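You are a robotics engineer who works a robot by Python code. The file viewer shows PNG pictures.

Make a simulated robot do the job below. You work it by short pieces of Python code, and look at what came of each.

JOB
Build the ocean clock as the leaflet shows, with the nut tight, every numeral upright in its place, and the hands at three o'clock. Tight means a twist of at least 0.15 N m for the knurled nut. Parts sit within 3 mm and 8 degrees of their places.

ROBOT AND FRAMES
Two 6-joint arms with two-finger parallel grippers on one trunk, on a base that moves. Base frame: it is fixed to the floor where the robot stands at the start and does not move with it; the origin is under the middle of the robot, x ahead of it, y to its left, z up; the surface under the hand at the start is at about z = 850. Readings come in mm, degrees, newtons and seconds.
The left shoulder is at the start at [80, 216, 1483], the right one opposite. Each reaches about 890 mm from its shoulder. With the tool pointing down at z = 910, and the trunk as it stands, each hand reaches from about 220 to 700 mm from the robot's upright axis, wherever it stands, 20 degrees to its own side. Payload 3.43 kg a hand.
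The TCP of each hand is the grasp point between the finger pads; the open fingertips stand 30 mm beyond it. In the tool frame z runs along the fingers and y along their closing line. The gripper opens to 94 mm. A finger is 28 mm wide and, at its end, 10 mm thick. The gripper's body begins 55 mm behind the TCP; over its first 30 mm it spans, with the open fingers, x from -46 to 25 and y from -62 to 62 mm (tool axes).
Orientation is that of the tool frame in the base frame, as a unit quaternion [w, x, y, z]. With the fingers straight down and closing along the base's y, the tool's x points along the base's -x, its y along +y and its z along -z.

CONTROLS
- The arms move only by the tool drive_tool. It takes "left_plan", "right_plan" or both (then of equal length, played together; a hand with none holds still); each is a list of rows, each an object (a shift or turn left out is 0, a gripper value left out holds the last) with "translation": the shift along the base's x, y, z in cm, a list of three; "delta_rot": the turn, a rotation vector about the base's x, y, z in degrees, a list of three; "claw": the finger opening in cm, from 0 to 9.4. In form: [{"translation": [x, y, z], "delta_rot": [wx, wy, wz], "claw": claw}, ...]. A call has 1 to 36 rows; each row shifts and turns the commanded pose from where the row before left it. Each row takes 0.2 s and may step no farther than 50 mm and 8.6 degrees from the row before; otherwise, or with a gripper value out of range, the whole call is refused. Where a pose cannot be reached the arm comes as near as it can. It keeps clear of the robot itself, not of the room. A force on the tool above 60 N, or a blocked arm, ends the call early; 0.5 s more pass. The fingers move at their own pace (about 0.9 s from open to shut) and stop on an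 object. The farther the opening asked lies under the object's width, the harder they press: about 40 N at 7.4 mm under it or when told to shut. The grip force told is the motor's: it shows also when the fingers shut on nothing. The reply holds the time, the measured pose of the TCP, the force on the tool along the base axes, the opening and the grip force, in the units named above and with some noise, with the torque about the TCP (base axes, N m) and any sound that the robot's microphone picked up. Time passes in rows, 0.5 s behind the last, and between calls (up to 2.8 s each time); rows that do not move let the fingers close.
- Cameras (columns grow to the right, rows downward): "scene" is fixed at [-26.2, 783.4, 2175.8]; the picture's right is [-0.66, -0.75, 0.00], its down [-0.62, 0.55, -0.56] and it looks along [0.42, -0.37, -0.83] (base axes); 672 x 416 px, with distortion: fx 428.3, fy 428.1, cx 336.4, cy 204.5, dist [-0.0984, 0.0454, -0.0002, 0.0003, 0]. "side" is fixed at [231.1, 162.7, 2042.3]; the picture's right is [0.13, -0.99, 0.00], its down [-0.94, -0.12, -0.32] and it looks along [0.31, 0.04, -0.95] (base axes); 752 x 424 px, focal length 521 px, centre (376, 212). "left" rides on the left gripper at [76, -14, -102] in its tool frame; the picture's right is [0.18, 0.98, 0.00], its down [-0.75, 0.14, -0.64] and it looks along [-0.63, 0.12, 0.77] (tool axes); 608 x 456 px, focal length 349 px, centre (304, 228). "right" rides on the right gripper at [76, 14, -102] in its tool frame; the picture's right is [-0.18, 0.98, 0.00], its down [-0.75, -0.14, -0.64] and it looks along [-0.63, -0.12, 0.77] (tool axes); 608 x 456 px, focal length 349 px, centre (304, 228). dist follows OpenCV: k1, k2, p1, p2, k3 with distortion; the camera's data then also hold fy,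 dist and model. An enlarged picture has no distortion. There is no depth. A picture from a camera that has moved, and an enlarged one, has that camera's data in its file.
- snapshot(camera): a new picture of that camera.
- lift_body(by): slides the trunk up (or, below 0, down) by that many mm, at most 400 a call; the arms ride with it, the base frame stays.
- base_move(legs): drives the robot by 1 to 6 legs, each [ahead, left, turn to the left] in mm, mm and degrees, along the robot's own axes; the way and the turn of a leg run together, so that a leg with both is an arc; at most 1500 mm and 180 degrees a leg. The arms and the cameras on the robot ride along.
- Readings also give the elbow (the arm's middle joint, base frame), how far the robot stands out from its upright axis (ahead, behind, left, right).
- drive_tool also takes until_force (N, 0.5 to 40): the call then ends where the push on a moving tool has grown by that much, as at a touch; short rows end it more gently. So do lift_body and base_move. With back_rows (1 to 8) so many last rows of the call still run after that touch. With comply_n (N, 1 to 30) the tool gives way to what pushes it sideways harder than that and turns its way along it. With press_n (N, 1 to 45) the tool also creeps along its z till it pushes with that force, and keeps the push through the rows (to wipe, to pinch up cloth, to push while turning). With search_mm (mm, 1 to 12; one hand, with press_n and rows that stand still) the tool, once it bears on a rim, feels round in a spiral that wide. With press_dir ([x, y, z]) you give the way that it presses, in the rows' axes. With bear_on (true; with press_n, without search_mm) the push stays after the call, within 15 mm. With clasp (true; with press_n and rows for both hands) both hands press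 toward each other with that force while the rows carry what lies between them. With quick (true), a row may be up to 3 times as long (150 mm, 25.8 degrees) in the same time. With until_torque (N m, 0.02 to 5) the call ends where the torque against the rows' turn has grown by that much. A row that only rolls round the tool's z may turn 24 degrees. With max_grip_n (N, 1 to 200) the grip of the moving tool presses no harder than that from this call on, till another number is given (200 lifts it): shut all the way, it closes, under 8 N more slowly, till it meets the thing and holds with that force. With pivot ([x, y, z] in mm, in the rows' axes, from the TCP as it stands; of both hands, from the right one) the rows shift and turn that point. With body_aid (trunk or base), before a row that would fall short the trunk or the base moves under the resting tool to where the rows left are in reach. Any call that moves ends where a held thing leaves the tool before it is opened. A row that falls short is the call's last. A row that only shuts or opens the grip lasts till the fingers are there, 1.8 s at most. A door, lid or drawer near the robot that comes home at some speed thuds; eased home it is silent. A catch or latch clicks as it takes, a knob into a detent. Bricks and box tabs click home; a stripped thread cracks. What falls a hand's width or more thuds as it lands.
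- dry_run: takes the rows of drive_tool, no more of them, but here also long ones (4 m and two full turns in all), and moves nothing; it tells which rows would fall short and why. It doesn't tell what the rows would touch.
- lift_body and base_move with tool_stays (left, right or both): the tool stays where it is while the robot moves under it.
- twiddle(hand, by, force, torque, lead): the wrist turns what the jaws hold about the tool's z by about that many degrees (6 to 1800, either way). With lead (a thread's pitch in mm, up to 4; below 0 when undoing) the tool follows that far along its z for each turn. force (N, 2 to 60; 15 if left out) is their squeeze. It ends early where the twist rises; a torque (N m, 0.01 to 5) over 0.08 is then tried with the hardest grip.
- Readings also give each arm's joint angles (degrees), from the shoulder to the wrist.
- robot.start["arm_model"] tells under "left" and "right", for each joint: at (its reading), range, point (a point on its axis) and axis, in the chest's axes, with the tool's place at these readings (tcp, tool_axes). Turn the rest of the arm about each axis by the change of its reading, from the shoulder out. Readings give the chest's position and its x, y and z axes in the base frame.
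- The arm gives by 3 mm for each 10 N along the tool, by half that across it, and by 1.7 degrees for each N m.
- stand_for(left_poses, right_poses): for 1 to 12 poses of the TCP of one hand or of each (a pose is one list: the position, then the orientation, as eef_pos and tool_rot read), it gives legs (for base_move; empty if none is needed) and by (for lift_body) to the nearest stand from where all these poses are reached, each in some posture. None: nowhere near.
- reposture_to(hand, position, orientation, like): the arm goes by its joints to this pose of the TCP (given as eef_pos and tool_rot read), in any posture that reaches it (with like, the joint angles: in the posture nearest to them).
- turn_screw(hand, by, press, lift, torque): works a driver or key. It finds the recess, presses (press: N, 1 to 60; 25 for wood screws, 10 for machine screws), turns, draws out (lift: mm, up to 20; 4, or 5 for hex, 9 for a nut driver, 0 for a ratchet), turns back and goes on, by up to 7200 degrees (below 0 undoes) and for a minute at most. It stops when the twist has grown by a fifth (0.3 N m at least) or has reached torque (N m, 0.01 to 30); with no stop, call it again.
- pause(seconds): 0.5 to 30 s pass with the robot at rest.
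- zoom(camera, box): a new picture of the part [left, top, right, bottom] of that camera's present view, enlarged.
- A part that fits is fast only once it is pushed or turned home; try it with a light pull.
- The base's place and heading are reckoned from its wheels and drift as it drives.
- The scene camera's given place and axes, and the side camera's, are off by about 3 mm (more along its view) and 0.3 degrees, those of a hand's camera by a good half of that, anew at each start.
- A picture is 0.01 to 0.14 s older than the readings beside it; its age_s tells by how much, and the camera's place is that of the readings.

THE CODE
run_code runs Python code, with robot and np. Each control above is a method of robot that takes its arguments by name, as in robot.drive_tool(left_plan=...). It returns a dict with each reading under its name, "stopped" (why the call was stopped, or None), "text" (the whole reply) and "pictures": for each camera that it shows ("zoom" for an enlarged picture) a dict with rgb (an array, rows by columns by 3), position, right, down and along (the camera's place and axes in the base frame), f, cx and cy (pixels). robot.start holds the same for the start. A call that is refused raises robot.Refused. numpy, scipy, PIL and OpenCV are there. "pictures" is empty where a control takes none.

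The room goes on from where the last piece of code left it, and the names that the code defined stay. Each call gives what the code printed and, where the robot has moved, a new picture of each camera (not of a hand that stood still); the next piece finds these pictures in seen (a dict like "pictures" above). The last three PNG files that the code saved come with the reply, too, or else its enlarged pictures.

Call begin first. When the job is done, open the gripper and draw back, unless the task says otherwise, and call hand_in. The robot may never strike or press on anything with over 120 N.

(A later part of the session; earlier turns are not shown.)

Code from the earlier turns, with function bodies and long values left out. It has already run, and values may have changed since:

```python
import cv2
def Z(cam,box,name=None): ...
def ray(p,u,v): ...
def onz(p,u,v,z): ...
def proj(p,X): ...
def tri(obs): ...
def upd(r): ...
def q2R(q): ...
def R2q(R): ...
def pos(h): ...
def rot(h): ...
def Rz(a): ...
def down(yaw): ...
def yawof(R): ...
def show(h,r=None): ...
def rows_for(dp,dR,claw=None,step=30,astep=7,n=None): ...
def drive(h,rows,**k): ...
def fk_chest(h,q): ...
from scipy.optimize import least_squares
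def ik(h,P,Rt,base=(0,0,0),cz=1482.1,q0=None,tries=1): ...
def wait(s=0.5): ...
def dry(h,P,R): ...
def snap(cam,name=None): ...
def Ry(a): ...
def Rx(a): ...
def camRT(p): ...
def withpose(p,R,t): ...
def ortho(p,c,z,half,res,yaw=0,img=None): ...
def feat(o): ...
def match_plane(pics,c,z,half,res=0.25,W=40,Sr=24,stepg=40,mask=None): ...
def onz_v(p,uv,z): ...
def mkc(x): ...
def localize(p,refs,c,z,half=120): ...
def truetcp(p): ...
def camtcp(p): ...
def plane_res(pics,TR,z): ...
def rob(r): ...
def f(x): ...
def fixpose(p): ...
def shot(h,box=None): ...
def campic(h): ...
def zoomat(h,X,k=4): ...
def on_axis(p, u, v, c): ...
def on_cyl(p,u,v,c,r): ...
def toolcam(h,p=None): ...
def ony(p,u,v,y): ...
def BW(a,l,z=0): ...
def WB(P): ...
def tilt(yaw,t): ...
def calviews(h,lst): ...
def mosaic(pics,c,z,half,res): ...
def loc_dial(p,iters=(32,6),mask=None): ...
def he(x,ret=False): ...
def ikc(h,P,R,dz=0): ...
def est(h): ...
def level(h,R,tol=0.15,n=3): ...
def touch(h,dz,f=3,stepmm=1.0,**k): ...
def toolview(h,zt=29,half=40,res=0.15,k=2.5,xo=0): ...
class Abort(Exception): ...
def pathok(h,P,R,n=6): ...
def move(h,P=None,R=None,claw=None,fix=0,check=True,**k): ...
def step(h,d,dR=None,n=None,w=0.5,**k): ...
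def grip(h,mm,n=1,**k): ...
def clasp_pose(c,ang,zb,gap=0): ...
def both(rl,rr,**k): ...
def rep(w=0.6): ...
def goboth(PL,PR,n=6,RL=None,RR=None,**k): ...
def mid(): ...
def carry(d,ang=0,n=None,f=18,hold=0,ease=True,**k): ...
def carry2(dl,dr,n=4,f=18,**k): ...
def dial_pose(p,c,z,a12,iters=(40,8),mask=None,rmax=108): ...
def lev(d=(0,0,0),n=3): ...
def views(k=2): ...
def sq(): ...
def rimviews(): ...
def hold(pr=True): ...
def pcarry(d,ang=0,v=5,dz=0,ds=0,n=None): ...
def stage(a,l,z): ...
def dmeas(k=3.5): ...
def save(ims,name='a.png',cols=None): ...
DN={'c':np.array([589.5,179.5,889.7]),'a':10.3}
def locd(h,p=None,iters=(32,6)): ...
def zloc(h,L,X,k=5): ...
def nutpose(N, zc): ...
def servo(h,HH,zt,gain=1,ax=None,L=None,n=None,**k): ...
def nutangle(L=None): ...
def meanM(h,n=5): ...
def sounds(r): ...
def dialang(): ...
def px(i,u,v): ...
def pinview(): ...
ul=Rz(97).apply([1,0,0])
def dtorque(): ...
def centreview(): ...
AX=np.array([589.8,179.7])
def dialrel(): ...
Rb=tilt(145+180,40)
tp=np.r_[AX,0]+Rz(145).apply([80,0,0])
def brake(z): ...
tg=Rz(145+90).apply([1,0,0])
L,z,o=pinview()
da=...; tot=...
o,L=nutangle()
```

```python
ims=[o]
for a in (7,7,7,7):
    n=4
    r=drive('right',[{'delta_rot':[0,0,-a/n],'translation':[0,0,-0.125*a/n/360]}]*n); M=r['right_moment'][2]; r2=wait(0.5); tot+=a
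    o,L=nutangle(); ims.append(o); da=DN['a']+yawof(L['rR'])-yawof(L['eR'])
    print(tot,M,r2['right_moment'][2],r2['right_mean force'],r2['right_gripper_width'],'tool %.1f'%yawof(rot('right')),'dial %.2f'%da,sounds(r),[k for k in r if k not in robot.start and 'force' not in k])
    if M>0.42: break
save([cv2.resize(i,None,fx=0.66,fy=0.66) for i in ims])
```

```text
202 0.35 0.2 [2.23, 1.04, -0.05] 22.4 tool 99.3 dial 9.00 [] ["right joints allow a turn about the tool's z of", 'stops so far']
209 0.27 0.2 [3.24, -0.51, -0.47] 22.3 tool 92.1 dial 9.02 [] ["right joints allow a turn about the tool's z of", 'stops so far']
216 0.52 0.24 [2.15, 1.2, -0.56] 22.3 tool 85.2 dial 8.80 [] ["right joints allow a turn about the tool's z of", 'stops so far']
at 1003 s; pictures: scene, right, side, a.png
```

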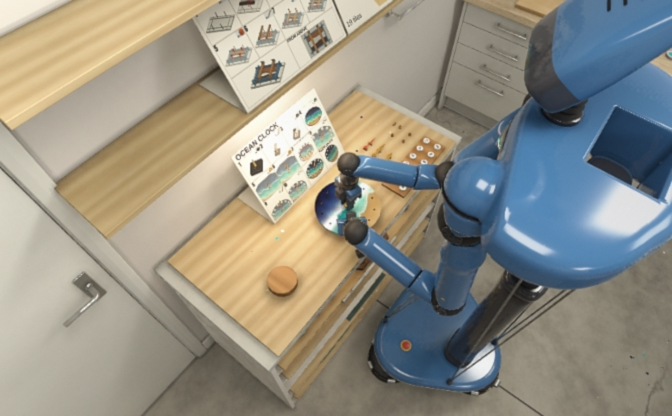

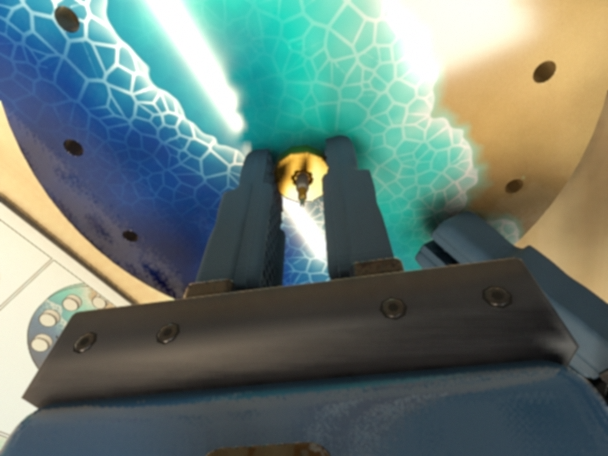

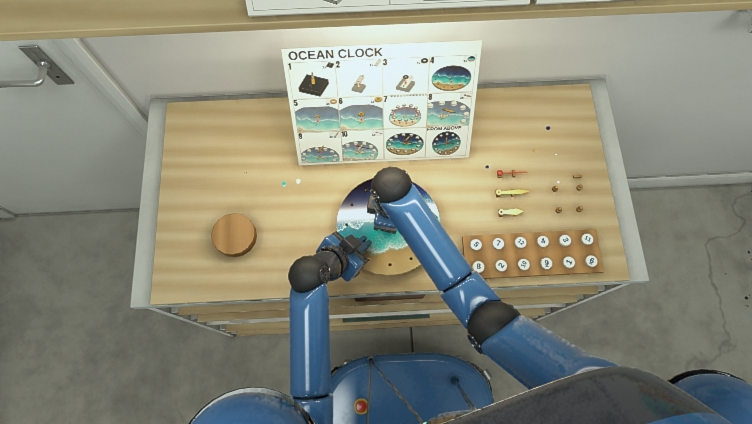

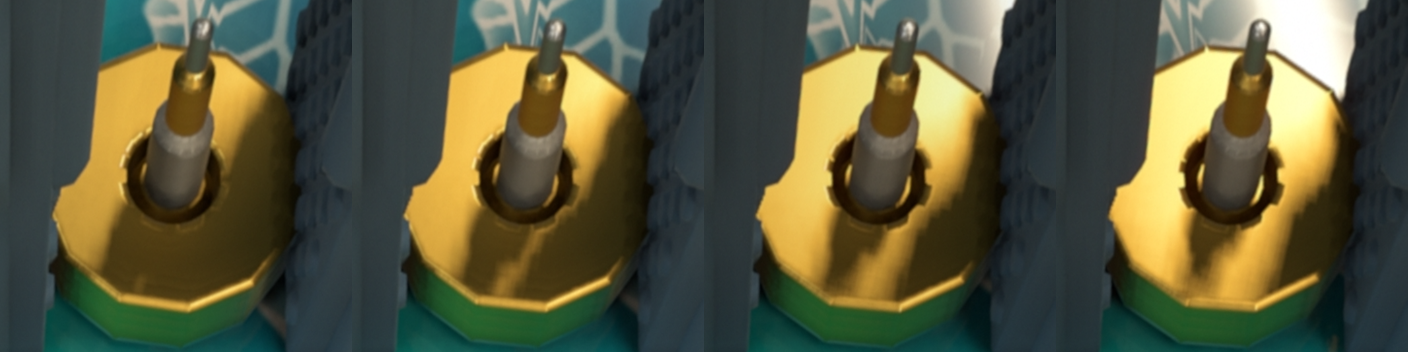

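```python
grip('right',34)
step('left',Rz(145).apply([15,0,22]),n=4)
move('left',BW(520,230,985),tilt(-30,40),verbose=False)
move('left',BW(540,380,1030),tilt(10,35),claw=60)
move('right',pos('right')+[0,0,38],down(90),verbose=False)
D=dialang(); print(D); DN['a']=D[1]
grip('right',80)
VS=[]
for yaw in (98.8,8.8,-81.2):
    move('right',np.array([589,179,960.])-Rz(yaw).apply([5,0,0]),down(yaw),verbose=False)
    L=locd('right'); z=zloc('right',L,[580,178,900],5); VS.append(z); print(L['n'],L['e'],L['ep']-L['rp'],yawof(L['eR'])-yawof(L['rR']))
save([z['rgb'][:,:600] for z in VS])
```

```text
grip right 34.2 0.0 [0.33, -0.11, -0.35] [0.01, 0.01, 0.01]
left [506.6, 244.6, 943.6] meanF [0.22, 0.1, -0.27] M [0.02, -0.01, 0.01] w 3.6
left t 1011.6 pos [465.4, 468.6, 1030.8] yaw 9.69 z [0.564, 0.099, -0.82] F [-0.3, -0.4, 0.0] M [-0.02, 0.0, 0.0] w 59.9 ff 0.0 J [32.1, -8.6, 0.0, 130.8, 17.7, -91.4, -26.8] stop None
(array([588.53, 180.4 ]), np.float64(8.938202845884664), np.float64(1.0142503874156303), 127)
grip right 79.7 0.1 [-0.02, 0.0, -0.22] [0.04, 0.0, -0.02]
97 0.042803383595980904 [ 0.47 -0.51 -1.  ] -0.04487394341371953
113 0.03347435376606711 [-0.74 -0.64 -0.75] -0.05975713862070897
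175 0.029333611544103633 [ 0.06 -0.46 -0.86] -0.06570959612739102
at 1026 s; pictures: scene, right, left, side, a.png
```

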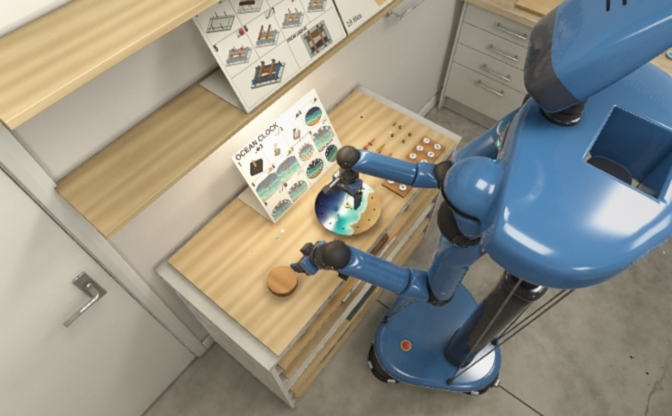

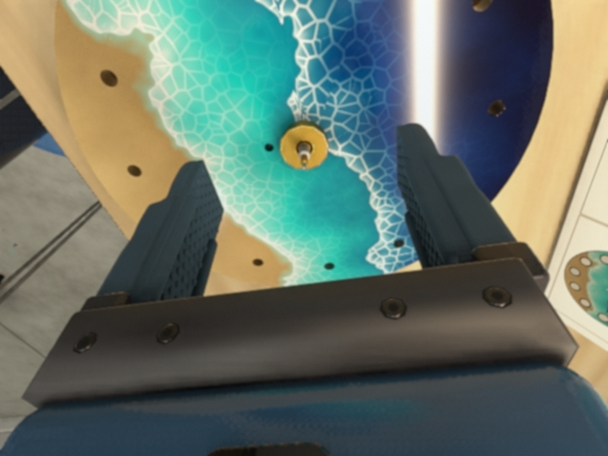

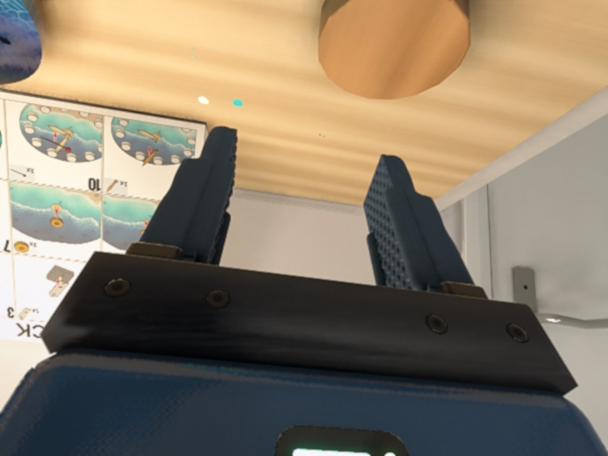

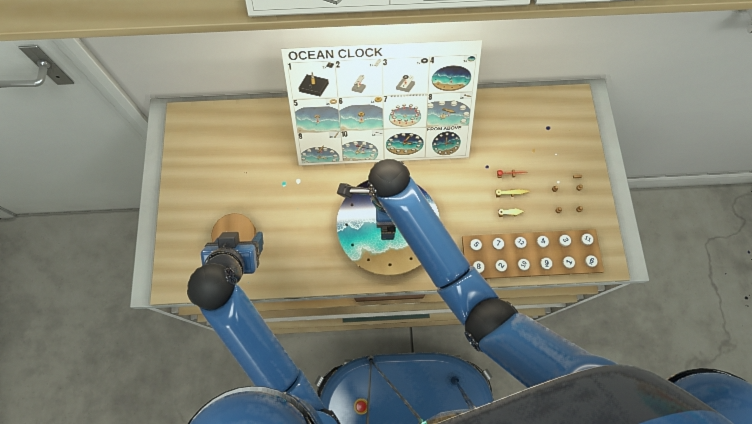

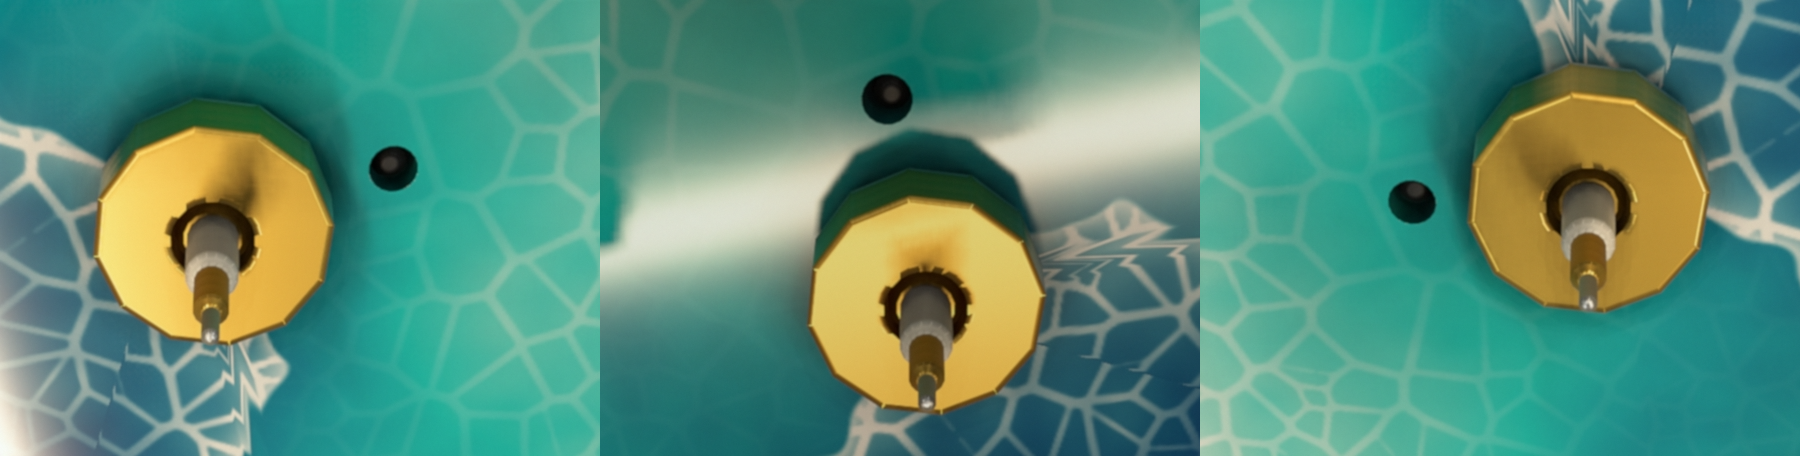

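```python
def px(i,u,v): return (VS[i],u-600*i,v)
TIP2,e=tri([px(0,210.5,336),px(1,927,403),px(2,1588.5,302.5)]); print('tip',TIP2,e)
PIN2,e=tri([px(0,390,163.5),px(1,891,93.5),px(2,1414.5,189)]); print('pin',PIN2,e)
NT,e=tri([px(0,212.5,236.5),px(1,926,305.5),px(2,1588.5,202)]); print('nut top',NT,e)
print('movement dir',np.degrees(np.arctan2(*(TIP2-PIN2)[1::-1])),'dial',DN['a'],'tip-nut',TIP2[2]-NT[2])
AX=(TIP2[:2]+NT[:2])/2
move('right',[589,150,965],down(10),verbose=False)
move('right',BW(620,-60,1040),tilt(10,35),verbose=False)
NS=Z('side',[455,222,610,285]); o,wN=ortho(NS,BW(538,-265),879,(170,60),0.2,yaw=10); save([o])
```

```text
tip [589.63 179.26 917.97] [0.03289452042182062, 0.027808069041041016, 0.026242764938079574]
pin [571.08 176.41 888.85] [0.027817838783701296, 0.05946245267348804, 0.06960317776960695]
nut top [589.62 179.29 898.29] [0.034679295671943215, 0.027325036092949576, 0.008781274191283195]
movement dir 8.728867131477342 dial 8.938202845884664 tip-nut 19.680761195979585
at 1033 s; pictures: scene, right, side, a.png
```

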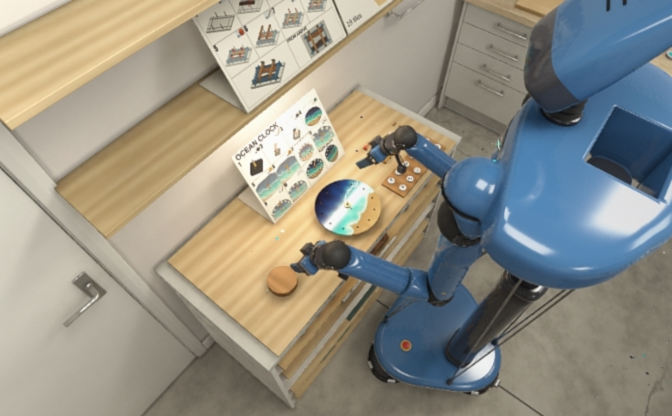

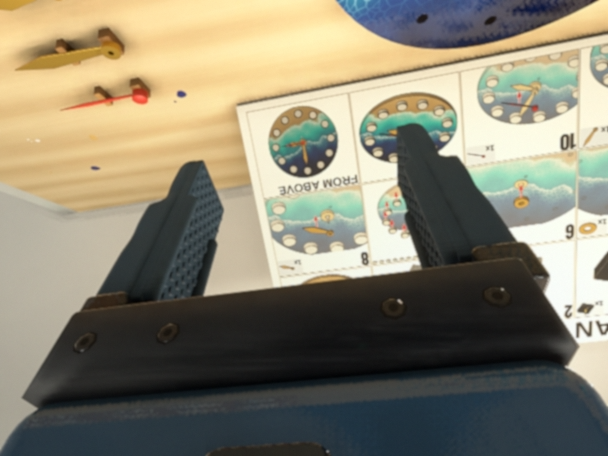

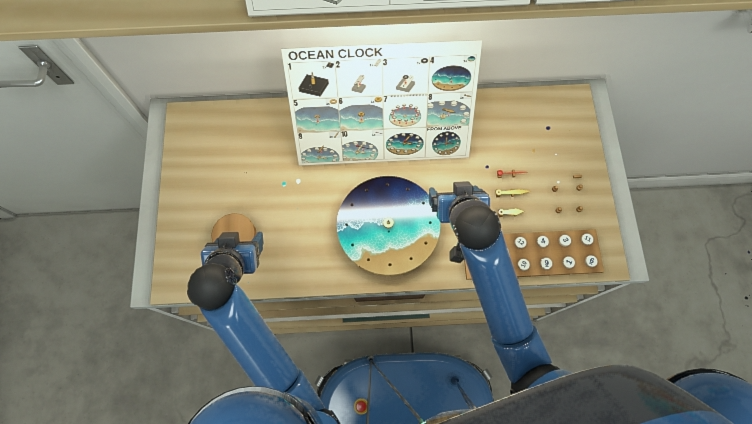

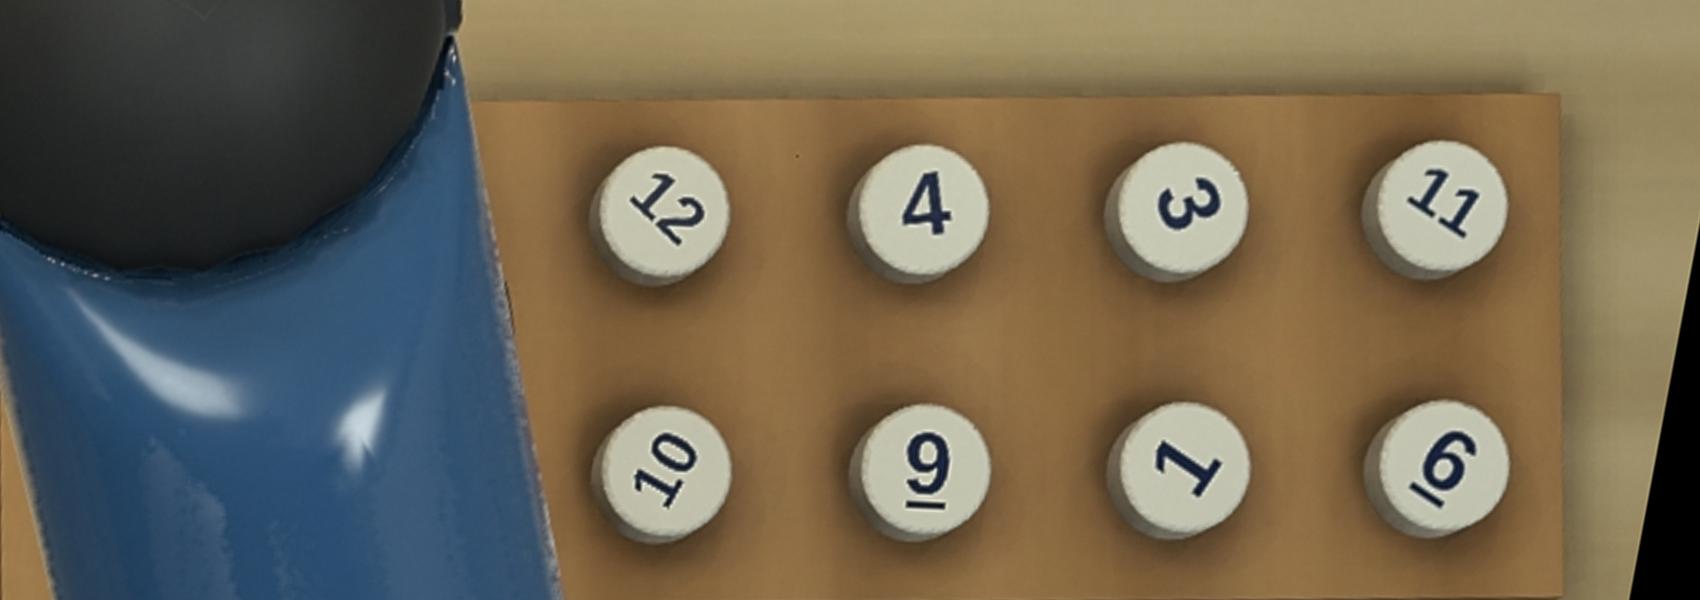

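```python
move('right',BW(560,60,1040),tilt(30,35),verbose=False)
NS=Z('side',[455,222,610,285]); o,wN=ortho(NS,BW(538,-265),879,(170,60),0.2,yaw=10); save([o]); ON=o
from PIL import ImageFont
for f in ['LiberationSans-Bold.ttf','Arimo-Bold.ttf','arialbd.ttf','DejaVuSans-Bold.ttf']:
    try: ImageFont.truetype(f,40); print('have',f)
    except Exception as e: print('no',f)
import PIL; print(PIL.__version__)
```

```text
no LiberationSans-Bold.ttf
no Arimo-Bold.ttf
no arialbd.ttf
no DejaVuSans-Bold.ttf
12.3.0
at 1036 s; pictures: scene, right, side, a.png
```

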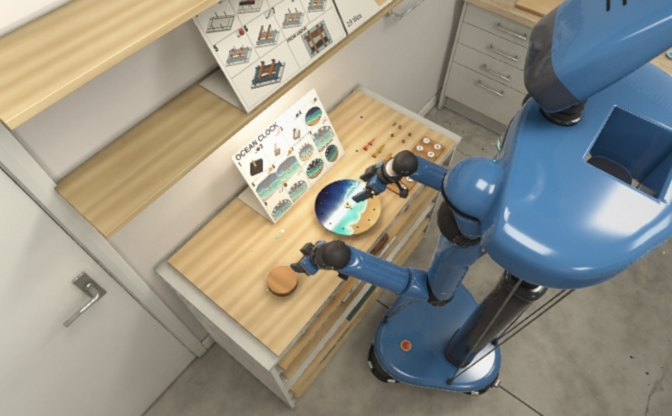

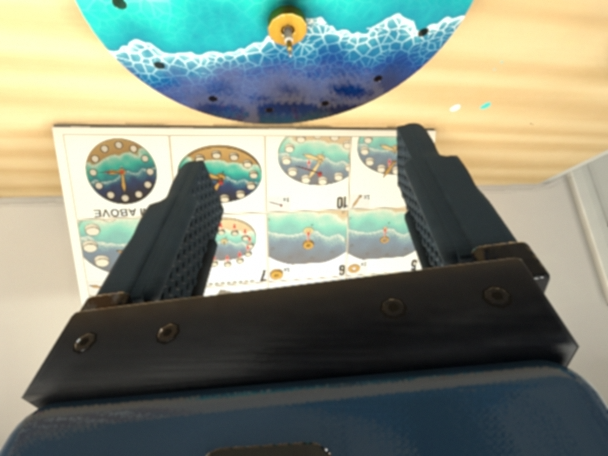

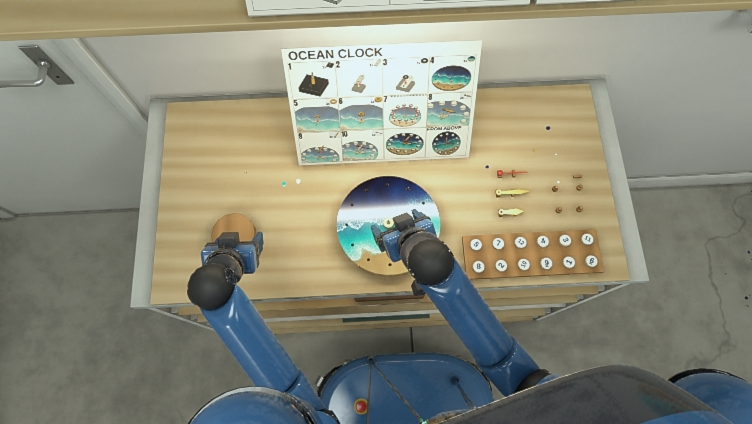

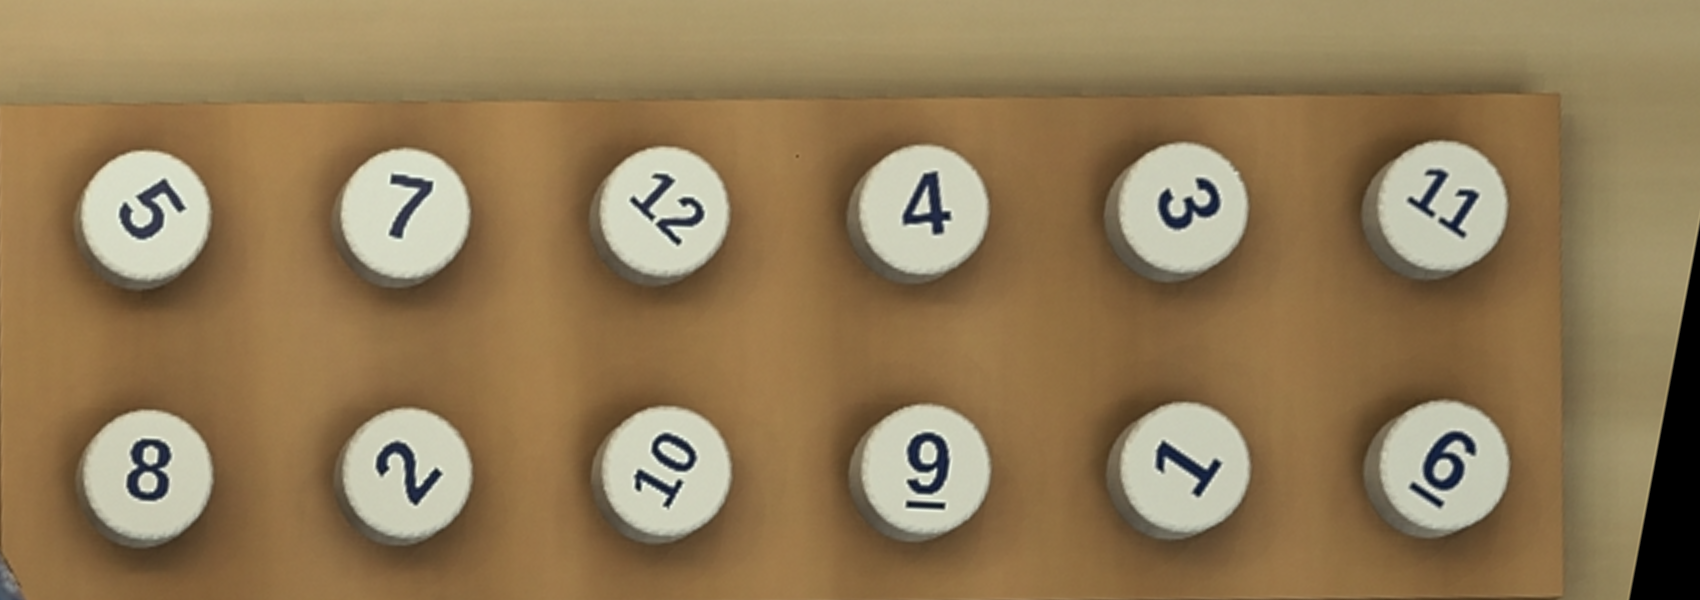

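```python
NUM={5:(146,215,-50),7:(405,213,-8),12:(665,211,-42),4:(924,209,4),3:(1183,207,-65),11:(1442,205,-33),8:(148,474,-4),2:(407,472,52),10:(667,470,60),9:(926,468,-3),1:(1185,466,55),6:(1444,464,-32)}
NP={};NA={}
def ink(o): 
    g=o.astype(np.float32)[...,0]; n=g.shape[0]; yy,xx=np.mgrid[:n,:n]; m=np.hypot(xx-n/2,yy-n/2)<n*0.38
    hi=np.percentile(g[m],70); lo=np.percentile(g[m],3); return np.clip((hi-g)/(hi-lo),0,1)*m
def strokeangle(o,rng=10):
    g=cv2.GaussianBlur(ink(o),(0,0),2.5); gx=cv2.Sobel(g,cv2.CV_32F,1,0,ksize=5); gy=cv2.Sobel(g,cv2.CV_32F,0,1,ksize=5)
    a=(np.degrees(np.arctan2(-gy,gx))+45)%90-45; m=gx**2+gy**2
    A=np.arange(-rng,rng,0.1); s=[(m*np.exp(-(a-x)**2/(2*2.5**2))).sum() for x in A]; return A[np.argmax(s)]
def grid(o):
    o=o.copy(); n=o.shape[0]
    for k in range(0,n,25): o[k,:]=(0.6*o[k,:]+0.4*np.array([255,0,0])); o[:,k]=(0.6*o[:,k]+0.4*np.array([255,0,0]))
    return o
ims=[]
for n,(u,v,a) in sorted(NUM.items()):
    c=wN(u,v); NP[n]=c; z=zoomat('side',c,6); yaw=10+a
    for it in range(2):
        o,_=ortho(z,c,879,15,0.1,yaw=yaw); d=strokeangle(o)
        if n not in (3,8): yaw+=d
    NA[n]=yaw; o,_=ortho(z,c,879,15,0.1,yaw=yaw); ims.append(grid(o)); print(n,c,round(yaw,1),round(d,1))
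save(ims,cols=6)
```

```text
1 [ 554.78 -239.3   879.  ] 65.9 -0.0
2 [526.58 -86.27 879.  ] 59.8 -0.0
3 [ 605.73 -229.91  879.  ] -55 -4.8
4 [ 596.34 -178.97  879.  ] 18.6 -0.1
5 [568.14 -25.94 879.  ] -46.9 -0.0
6 [ 564.17 -290.24  879.  ] -23.5 -0.0
7 [577.52 -76.88 879.  ] 4.5 -0.0
8 [517.19 -35.33 879.  ] 6 -1.7
9 [ 545.39 -188.35  879.  ] 7.0 0.1
10 [ 536.   -137.41  879.  ] 70.2 0.1
11 [ 615.11 -280.85  879.  ] -23.5 -0.0
12 [ 586.95 -128.02  879.  ] -33.0 -0.0
at 1036 s; pictures: a.png
```

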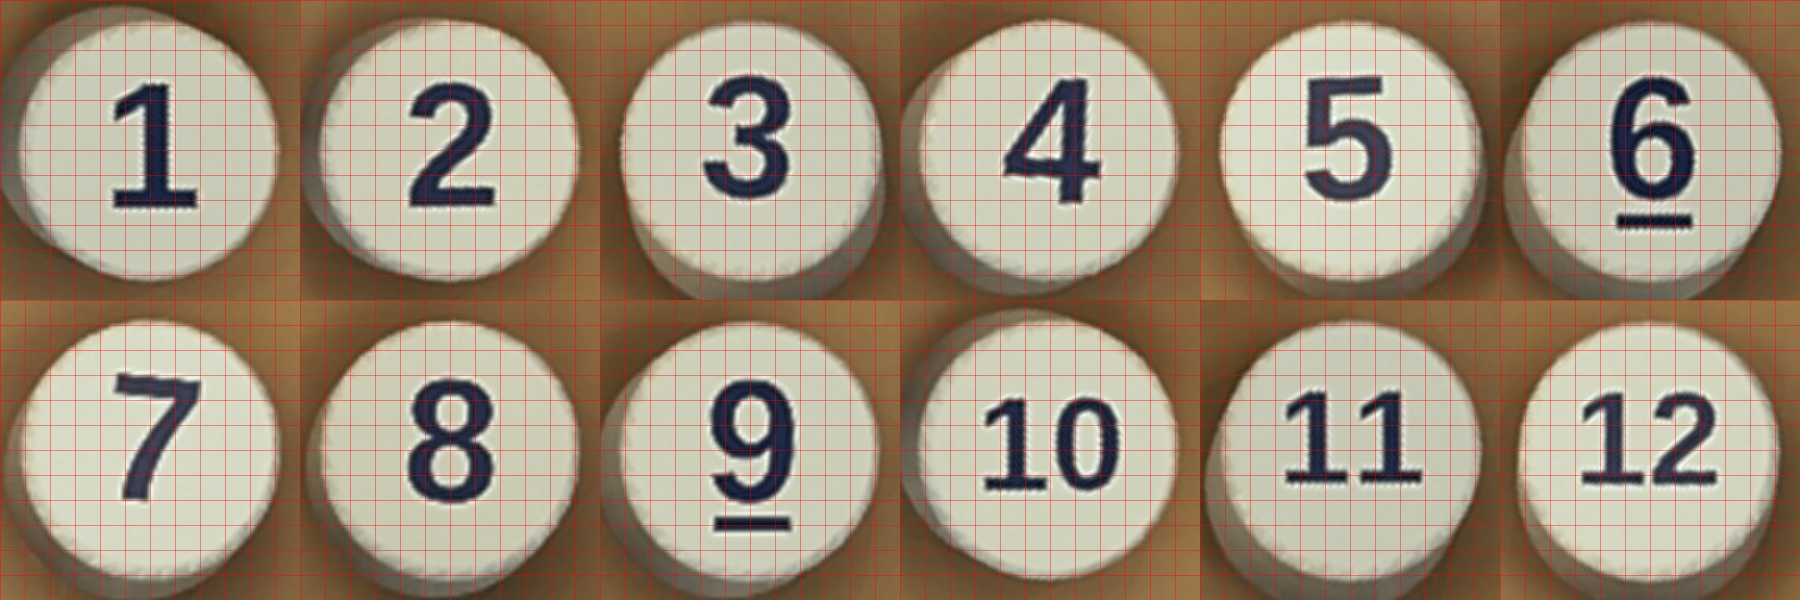

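```python
NA[4]=15.5;NA[7]=-2;NA[3]=-59
DN['c']=np.array([589.4,179.4,891.8]); AX=AX+[0.1,0.5]; TIPZ=917.97+0.8
n=8
move('right',BW(540,-60,965),down(6),claw=36,verbose=False)
move('right',np.r_[NP[n][:2],935],down(NA[n])); level('right',down(NA[n]))
p=zoomat('right',NP[n],5); o,w=ortho(p,NP[n],879,20,0.08,yaw=NA[n]); save([p,o])
```

```text
right t 1040.7 pos [515.9, -35.9, 938.1] yaw 6.07 z [-0.002, -0.006, -1.0] F [1.0, -0.6, 0.9] M [0.02, 0.01, 0.0] w 36.7 ff 0.1 J [-12.9, -3.8, 0.0, 115.4, -0.4, -111.9, 16.4] stop None
at 1044 s; pictures: scene, right, side, a.png
```

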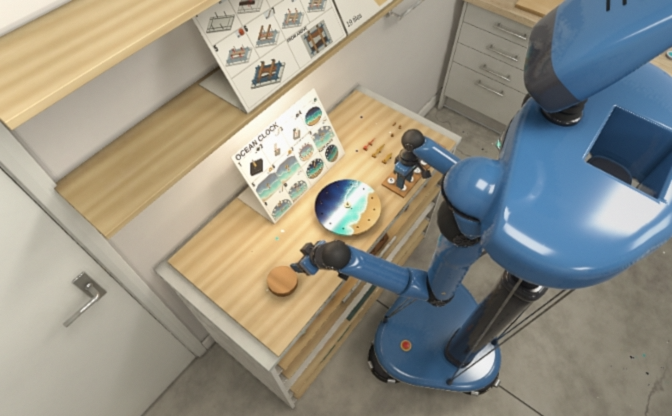

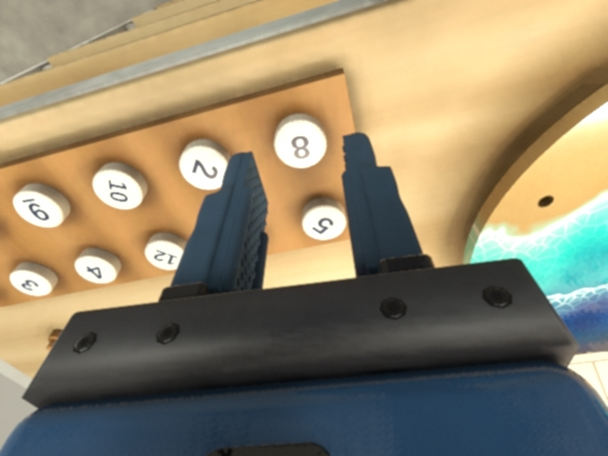

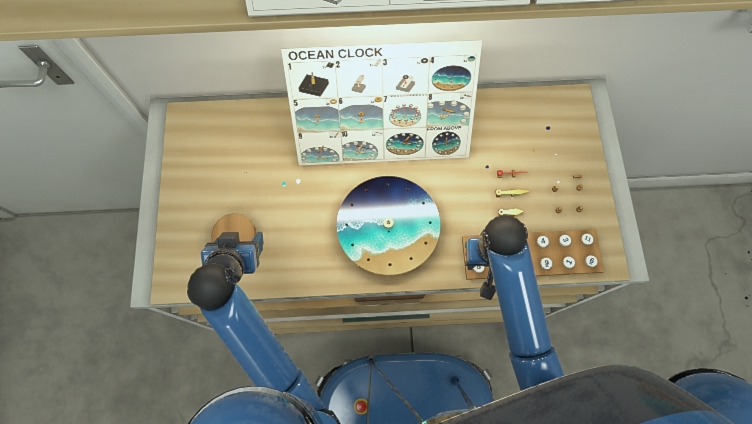

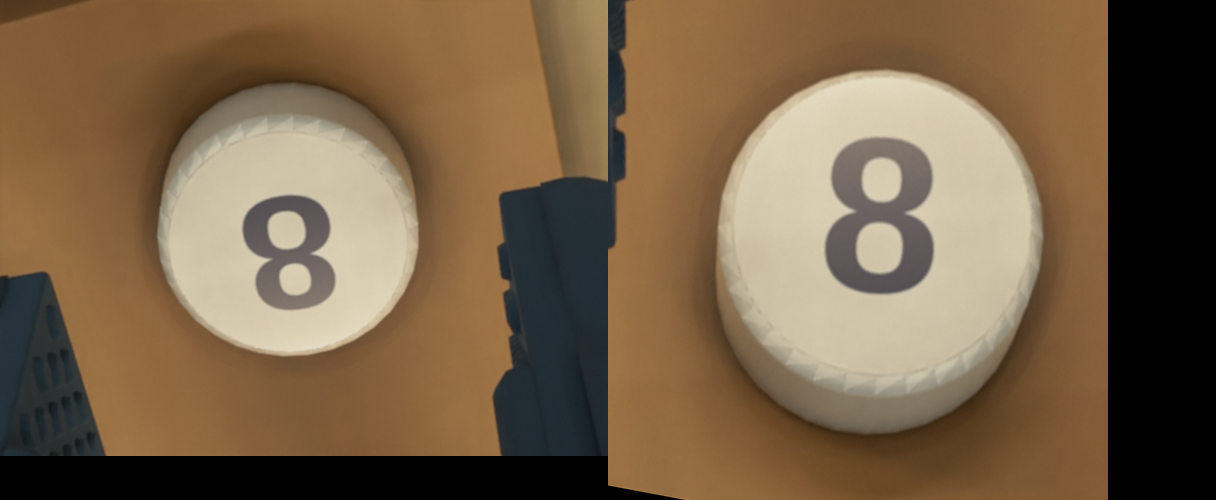

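```python
def circfit(P,r=None):
    c0=P.mean(0)
    s=least_squares(lambda x:np.hypot(*(P-x[:2]).T)-(r if r else x[2]),np.r_[c0+[0,100],160],loss='soft_l1',f_scale=0.7); return s.x[:2],(r or s.x[2]),np.median(np.abs(s.fun))
def disc_in_ortho(o,res,camdir,c0=None,span=70,R=13.0):
    """outer circle of a numeral disc from its far silhouette; camdir = image direction toward the camera"""
    f=cv2.GaussianBlur(o.astype(np.float32),(0,0),1.0); g=f[...,2]/(f[...,0]+1)
    white=((g>0.66)&(g<1.1)&(f[...,0]>90)).astype(np.uint8)
    if c0 is None:
        nl,lab,st,ce=cv2.connectedComponentsWithStats(cv2.morphologyEx(white,cv2.MORPH_CLOSE,np.ones((9,9))))
        k=1+np.argmax(st[1:,4]); c0=np.array([st[k,0]+st[k,2]/2,st[k,1]+R/res])
    from scipy.ndimage import map_coordinates
    a0=np.arctan2(-camdir[1],-camdir[0]); c=np.array(c0,float); B=f[...,2]
    for it,wd in enumerate((1.8,0.7)):
        P=[]
        for a in a0+np.radians(np.arange(-span,span+1,2)):
            rr=np.arange((R-wd)/res,(R+wd)/res,0.25); u=np.array([np.cos(a),np.sin(a)])
            v=map_coordinates(B,[c[1]+rr*u[1],c[0]+rr*u[0]],order=1); d=-np.gradient(v)
            ok=np.where(d>0.45*d.max())[0]; i=ok[-1]
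            while i>0 and d[i-1]>d[i]: i-=1
            P.append(c+rr[i]*u)
        P=np.array(P); s=least_squares(lambda x:np.hypot(*(P-x).T)-R/res,c,loss='cauchy',f_scale=0.7); c=s.x
    return c,np.median(np.abs(s.fun))*res
def numangle(p,c,z,yaw,n):
    for it in range(3):
        o,_=ortho(p,c,z,15,0.06,yaw=yaw)
        if n==8:
            g=ink(o)>0.45; yy,xx=np.nonzero(g); C=np.cov(xx,-yy); d=np.degrees(0.5*np.arctan2(2*C[0,1],C[0,0]-C[1,1])); d=(d-90+90)%180-90
        elif n==3: d=0
        else:
            g=cv2.GaussianBlur(np.clip(ink(o)*1.6,0,1),(0,0),3); gx=cv2.Sobel(g,cv2.CV_32F,1,0,ksize=5); gy=cv2.Sobel(g,cv2.CV_32F,0,1,ksize=5)
            a=np.degrees(np.arctan2(-gy,gx)); m=gx**2+gy**2
            a=(a+45)%90-45 if n in(1,4,10,11,12) else (a%180-90)
            A=np.arange(-10,10,0.1); d=A[np.argmax([(m*np.exp(-(a-x)**2/(2*2.0**2))).sum() for x in A])]
        yaw+=d
    return yaw,ortho(p,c,z,15,0.1,yaw=yaw)[0]
ZT=879.0
def measure_num(n,c,yaw):
    p=zoomat('right',np.r_[c[:2],ZT],4.5); o,w=ortho(p,c,ZT-1,22,0.08,yaw=yawof(p['eR']))
    cc,e=disc_in_ortho(o,0.08,[-0.2,1]); C=w(*cc); a,im=numangle(p,C,ZT,yaw,n); return C,a,e,im,p
C,a,e,im,p=measure_num(8,NP[8],NA[8]); print(C,a,e,C-NP[8])
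e0,_=est('right'); step('right',np.r_[C[:2],908]-e0,dR=down(a)*rot('right').inv(),n=5,until_force=3)
touch('right',14,2)
p,o,w=toolview('right',23,half=22,res=0.08,k=4); save([grid(im),p,o]); print(p['ep'])
```

```text
[519.37 -36.99 878.  ] 3.8886133875626427 0.019797247438818884 [ 2.18 -1.66 -1.  ]
right [520.3, -36.5, 907.0] meanF [-0.19, 0.25, 0.14] M [-0.04, 0.04, 0.0] w 36.7
touch: stopped in row 7 (right hand): the force on the tool changed by as much as was asked; the commanded pose now lies on the row's line, as far along as the tool got | pos [519.5, -36.8, 902.3] meanF [0.28, -0.15, 0.71] M [0.03, -0.03, -0.05]
[519.96 -36.88 902.57]
at 1048 s; pictures: scene, right, side, a.png
```

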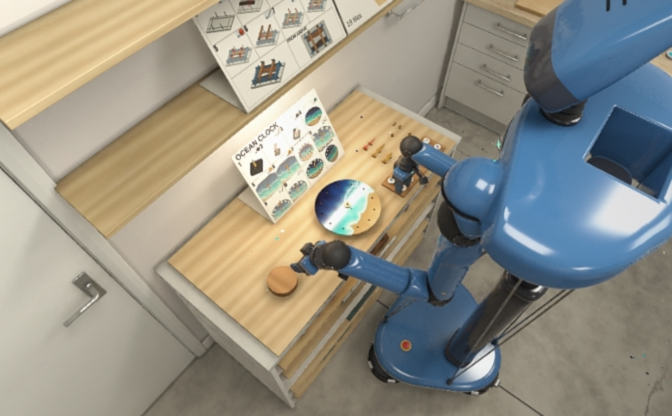

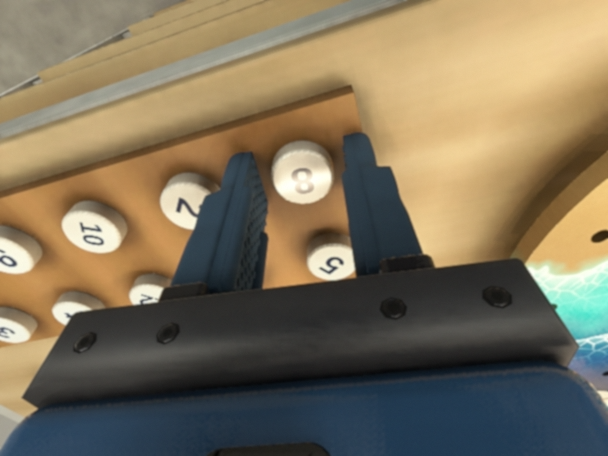

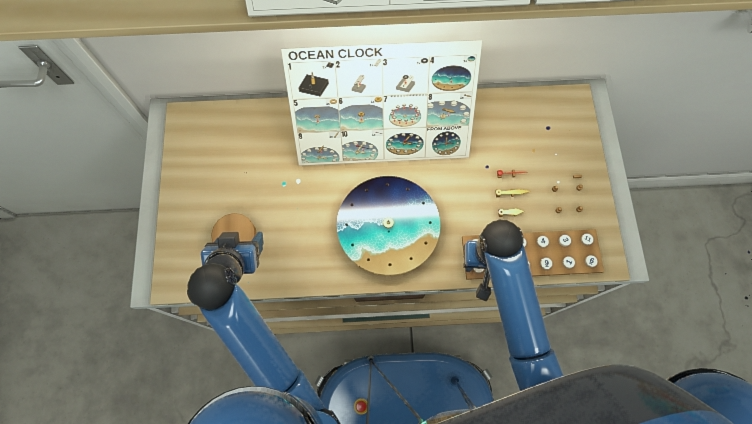

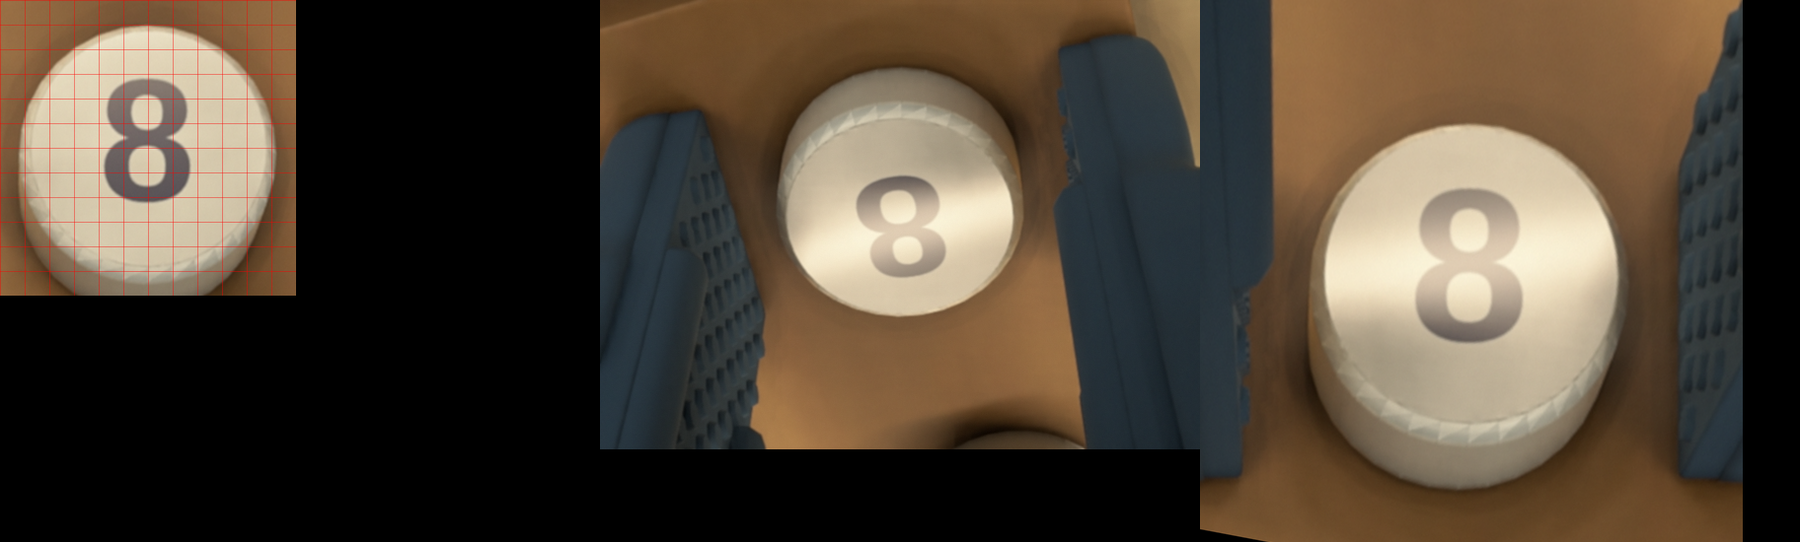

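```python
def tool_disc(zt=23,c0=None,span=70):
    p,o,w=toolview('right',zt+1,half=22,res=0.08,k=4); cc,e=disc_in_ortho(o,0.08,[-0.2,1],c0=c0,span=span); return w(*cc),e,o,cc
print(tool_disc()[:2])
step('right',[0,0,1.2],n=1)
drive('right',[{'claw':0}],max_grip_n=25); grip('right',0,n=2)
h0=tool_disc(c0=[275,275],span=38); print(h0[:2])
step('right',[0,0,14],n=7); h1=tool_disc(c0=[275,275],span=38); print(h1[:2])
move('right',pos('right')+[0,0,45],verbose=False)
move('right',BW(500,60,965),down(10))
Rv=tilt(-80,50); Pv=BW(500,60,935)-Rv.apply([-10,0,100]); print(Pv,ikc('left',Pv,Rv))
```

```text
(array([ 0.38,  0.1 , 24.  ]), np.float64(0.020373183862852785))
right [519.1, -37.3, 903.0] meanF [-0.46, 0.11, 0.1] M [-0.02, -0.02, -0.02] w 36.7
grip right 24.5 23.0 [-0.1, 0.19, 0.53] [-0.02, 0.0, 0.0]
(array([ 0.93, -0.03, 24.  ]), np.float64(0.018434340289645662))
right [518.6, -36.6, 917.4] meanF [0.29, -0.07, -0.32] M [-0.04, -0.04, 0.02] w 24.5
(array([ 0.93, -0.04, 24.  ]), np.float64(0.018822435220499756))
Traceback (most recent call last):
  File "code110", line 9, in <module>
    move('right',pos('right')+[0,0,45],verbose=False)
    ~~~~^^^^^^^^^^^^^^^^^^^^^^^^^^^^^^^^^^^^^^^^^^^^^
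  File "code35", line 14, in move
    if not ok: raise Abort('path %s %s'%(h,info))
               ^^^^^^^^^^^^^^^^^^^^^^^^^^^^^^^^^^
Abort: path right (np.float64(1.0), np.float64(3.8066273747533597), array([ -12.,   -3.,    0.,  119.,   -0., -115.,   17.]))
at 1054 s; pictures: scene, right, side, 1377_zoom.png, 1383_zoom.png, 1386_zoom.png
```

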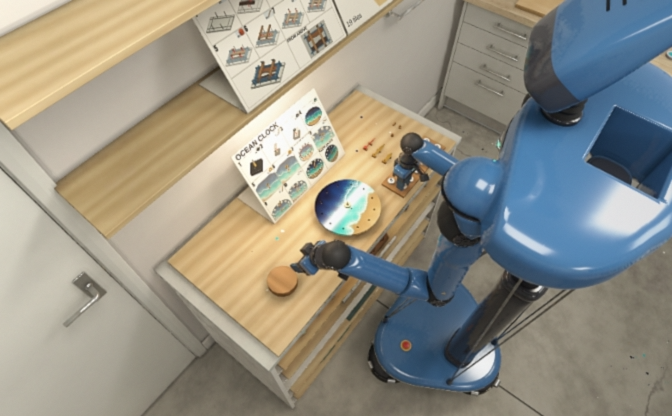

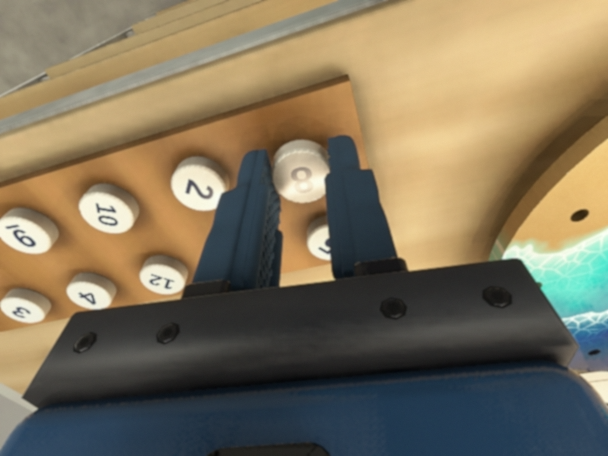

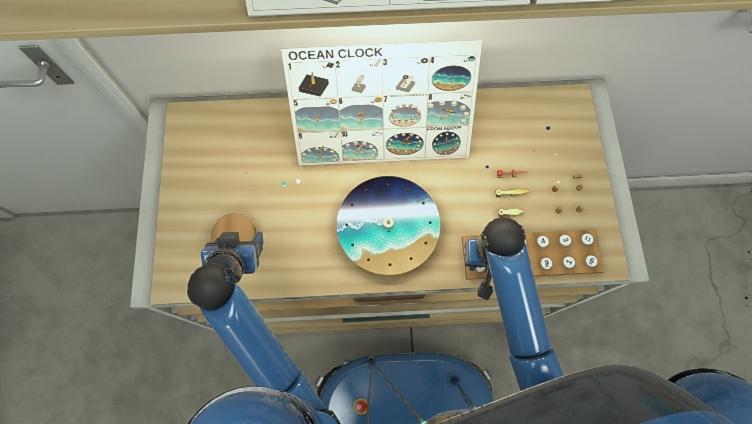

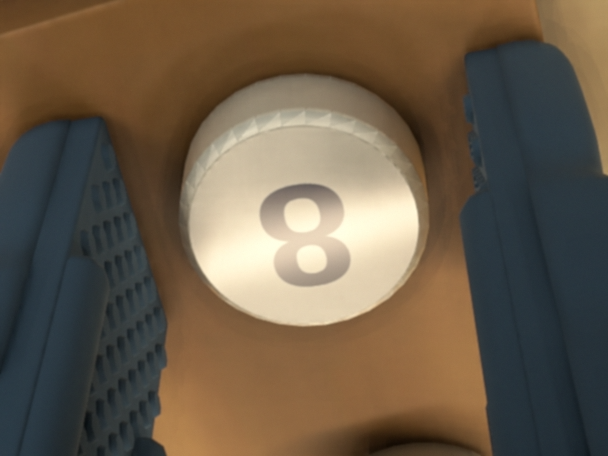

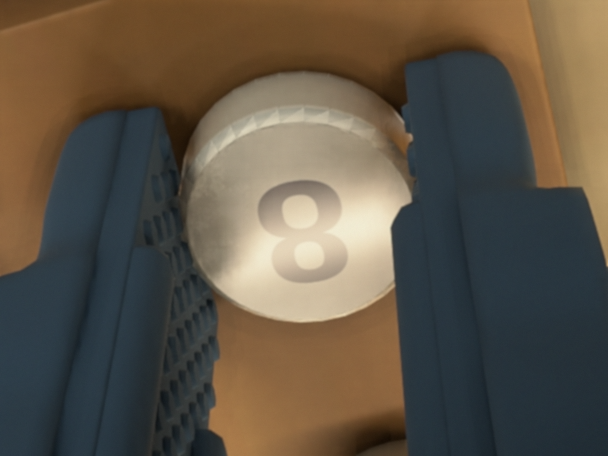

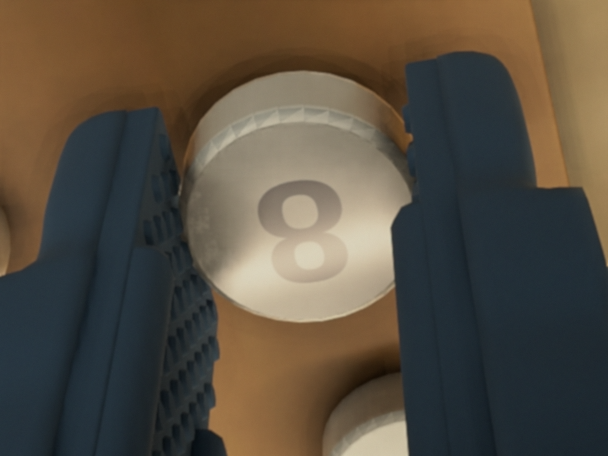

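```python
r=upd(robot.lift_body(by=22)); print(r['chest position'])
move('right',np.r_[pos('right')[:2],965],verbose=False)
move('right',BW(520,-30,972),down(10))
Rv=tilt(-80,42); Pv=BW(520,-30,942)-Rv.apply([-65,0,85]); print(Pv,WB(Pv),ikc('left',Pv,Rv))
move('left',BW(520,300,1010),tilt(-40,42),claw=94)
move('left',Pv+ul*40,Rv,verbose=False); move('left',Pv,Rv)
z=zoomat('left',pos('right')+[0,0,-30],6); save([shot('left'),z]); SV=z
```

```text
[105.1, 42.1, 1444.2]
right t 1058.1 pos [518.8, 60.1, 973.6] yaw 9.98 z [0.002, -0.002, -1.0] F [0.2, 1.6, -0.5] M [0.02, 0.04, 0.04] w 24.5 ff 23.4 J [-26.5, 4.0, 0.0, 109.4, -0.2, -113.4, 26.2] stop None
[499.05 164.34 961.67] [520.    75.18 961.67] (np.float64(0.0), array([ -4.,  -4.,   0., 107.,  42., -96., -78.]))
left t 1061.2 pos [459.9, 387.0, 1011.5] yaw -39.97 z [0.511, -0.43, -0.744] F [0.0, 0.5, 1.0] M [-0.03, 0.0, -0.01] w 94.0 ff 0.1 J [35.2, -8.5, 0.0, 120.1, 43.1, -102.6, -71.5] stop None
left t 1065.7 pos [497.0, 162.6, 962.8] yaw -80.23 z [0.113, -0.663, -0.74] F [-1.1, -0.5, 0.0] M [0.01, 0.01, -0.02] w 94.0 ff 0.0 J [-4.0, -4.1, 0.0, 106.8, 42.5, -96.8, -78.4] stop None
at 1066 s; pictures: scene, right, left, side, a.png
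```

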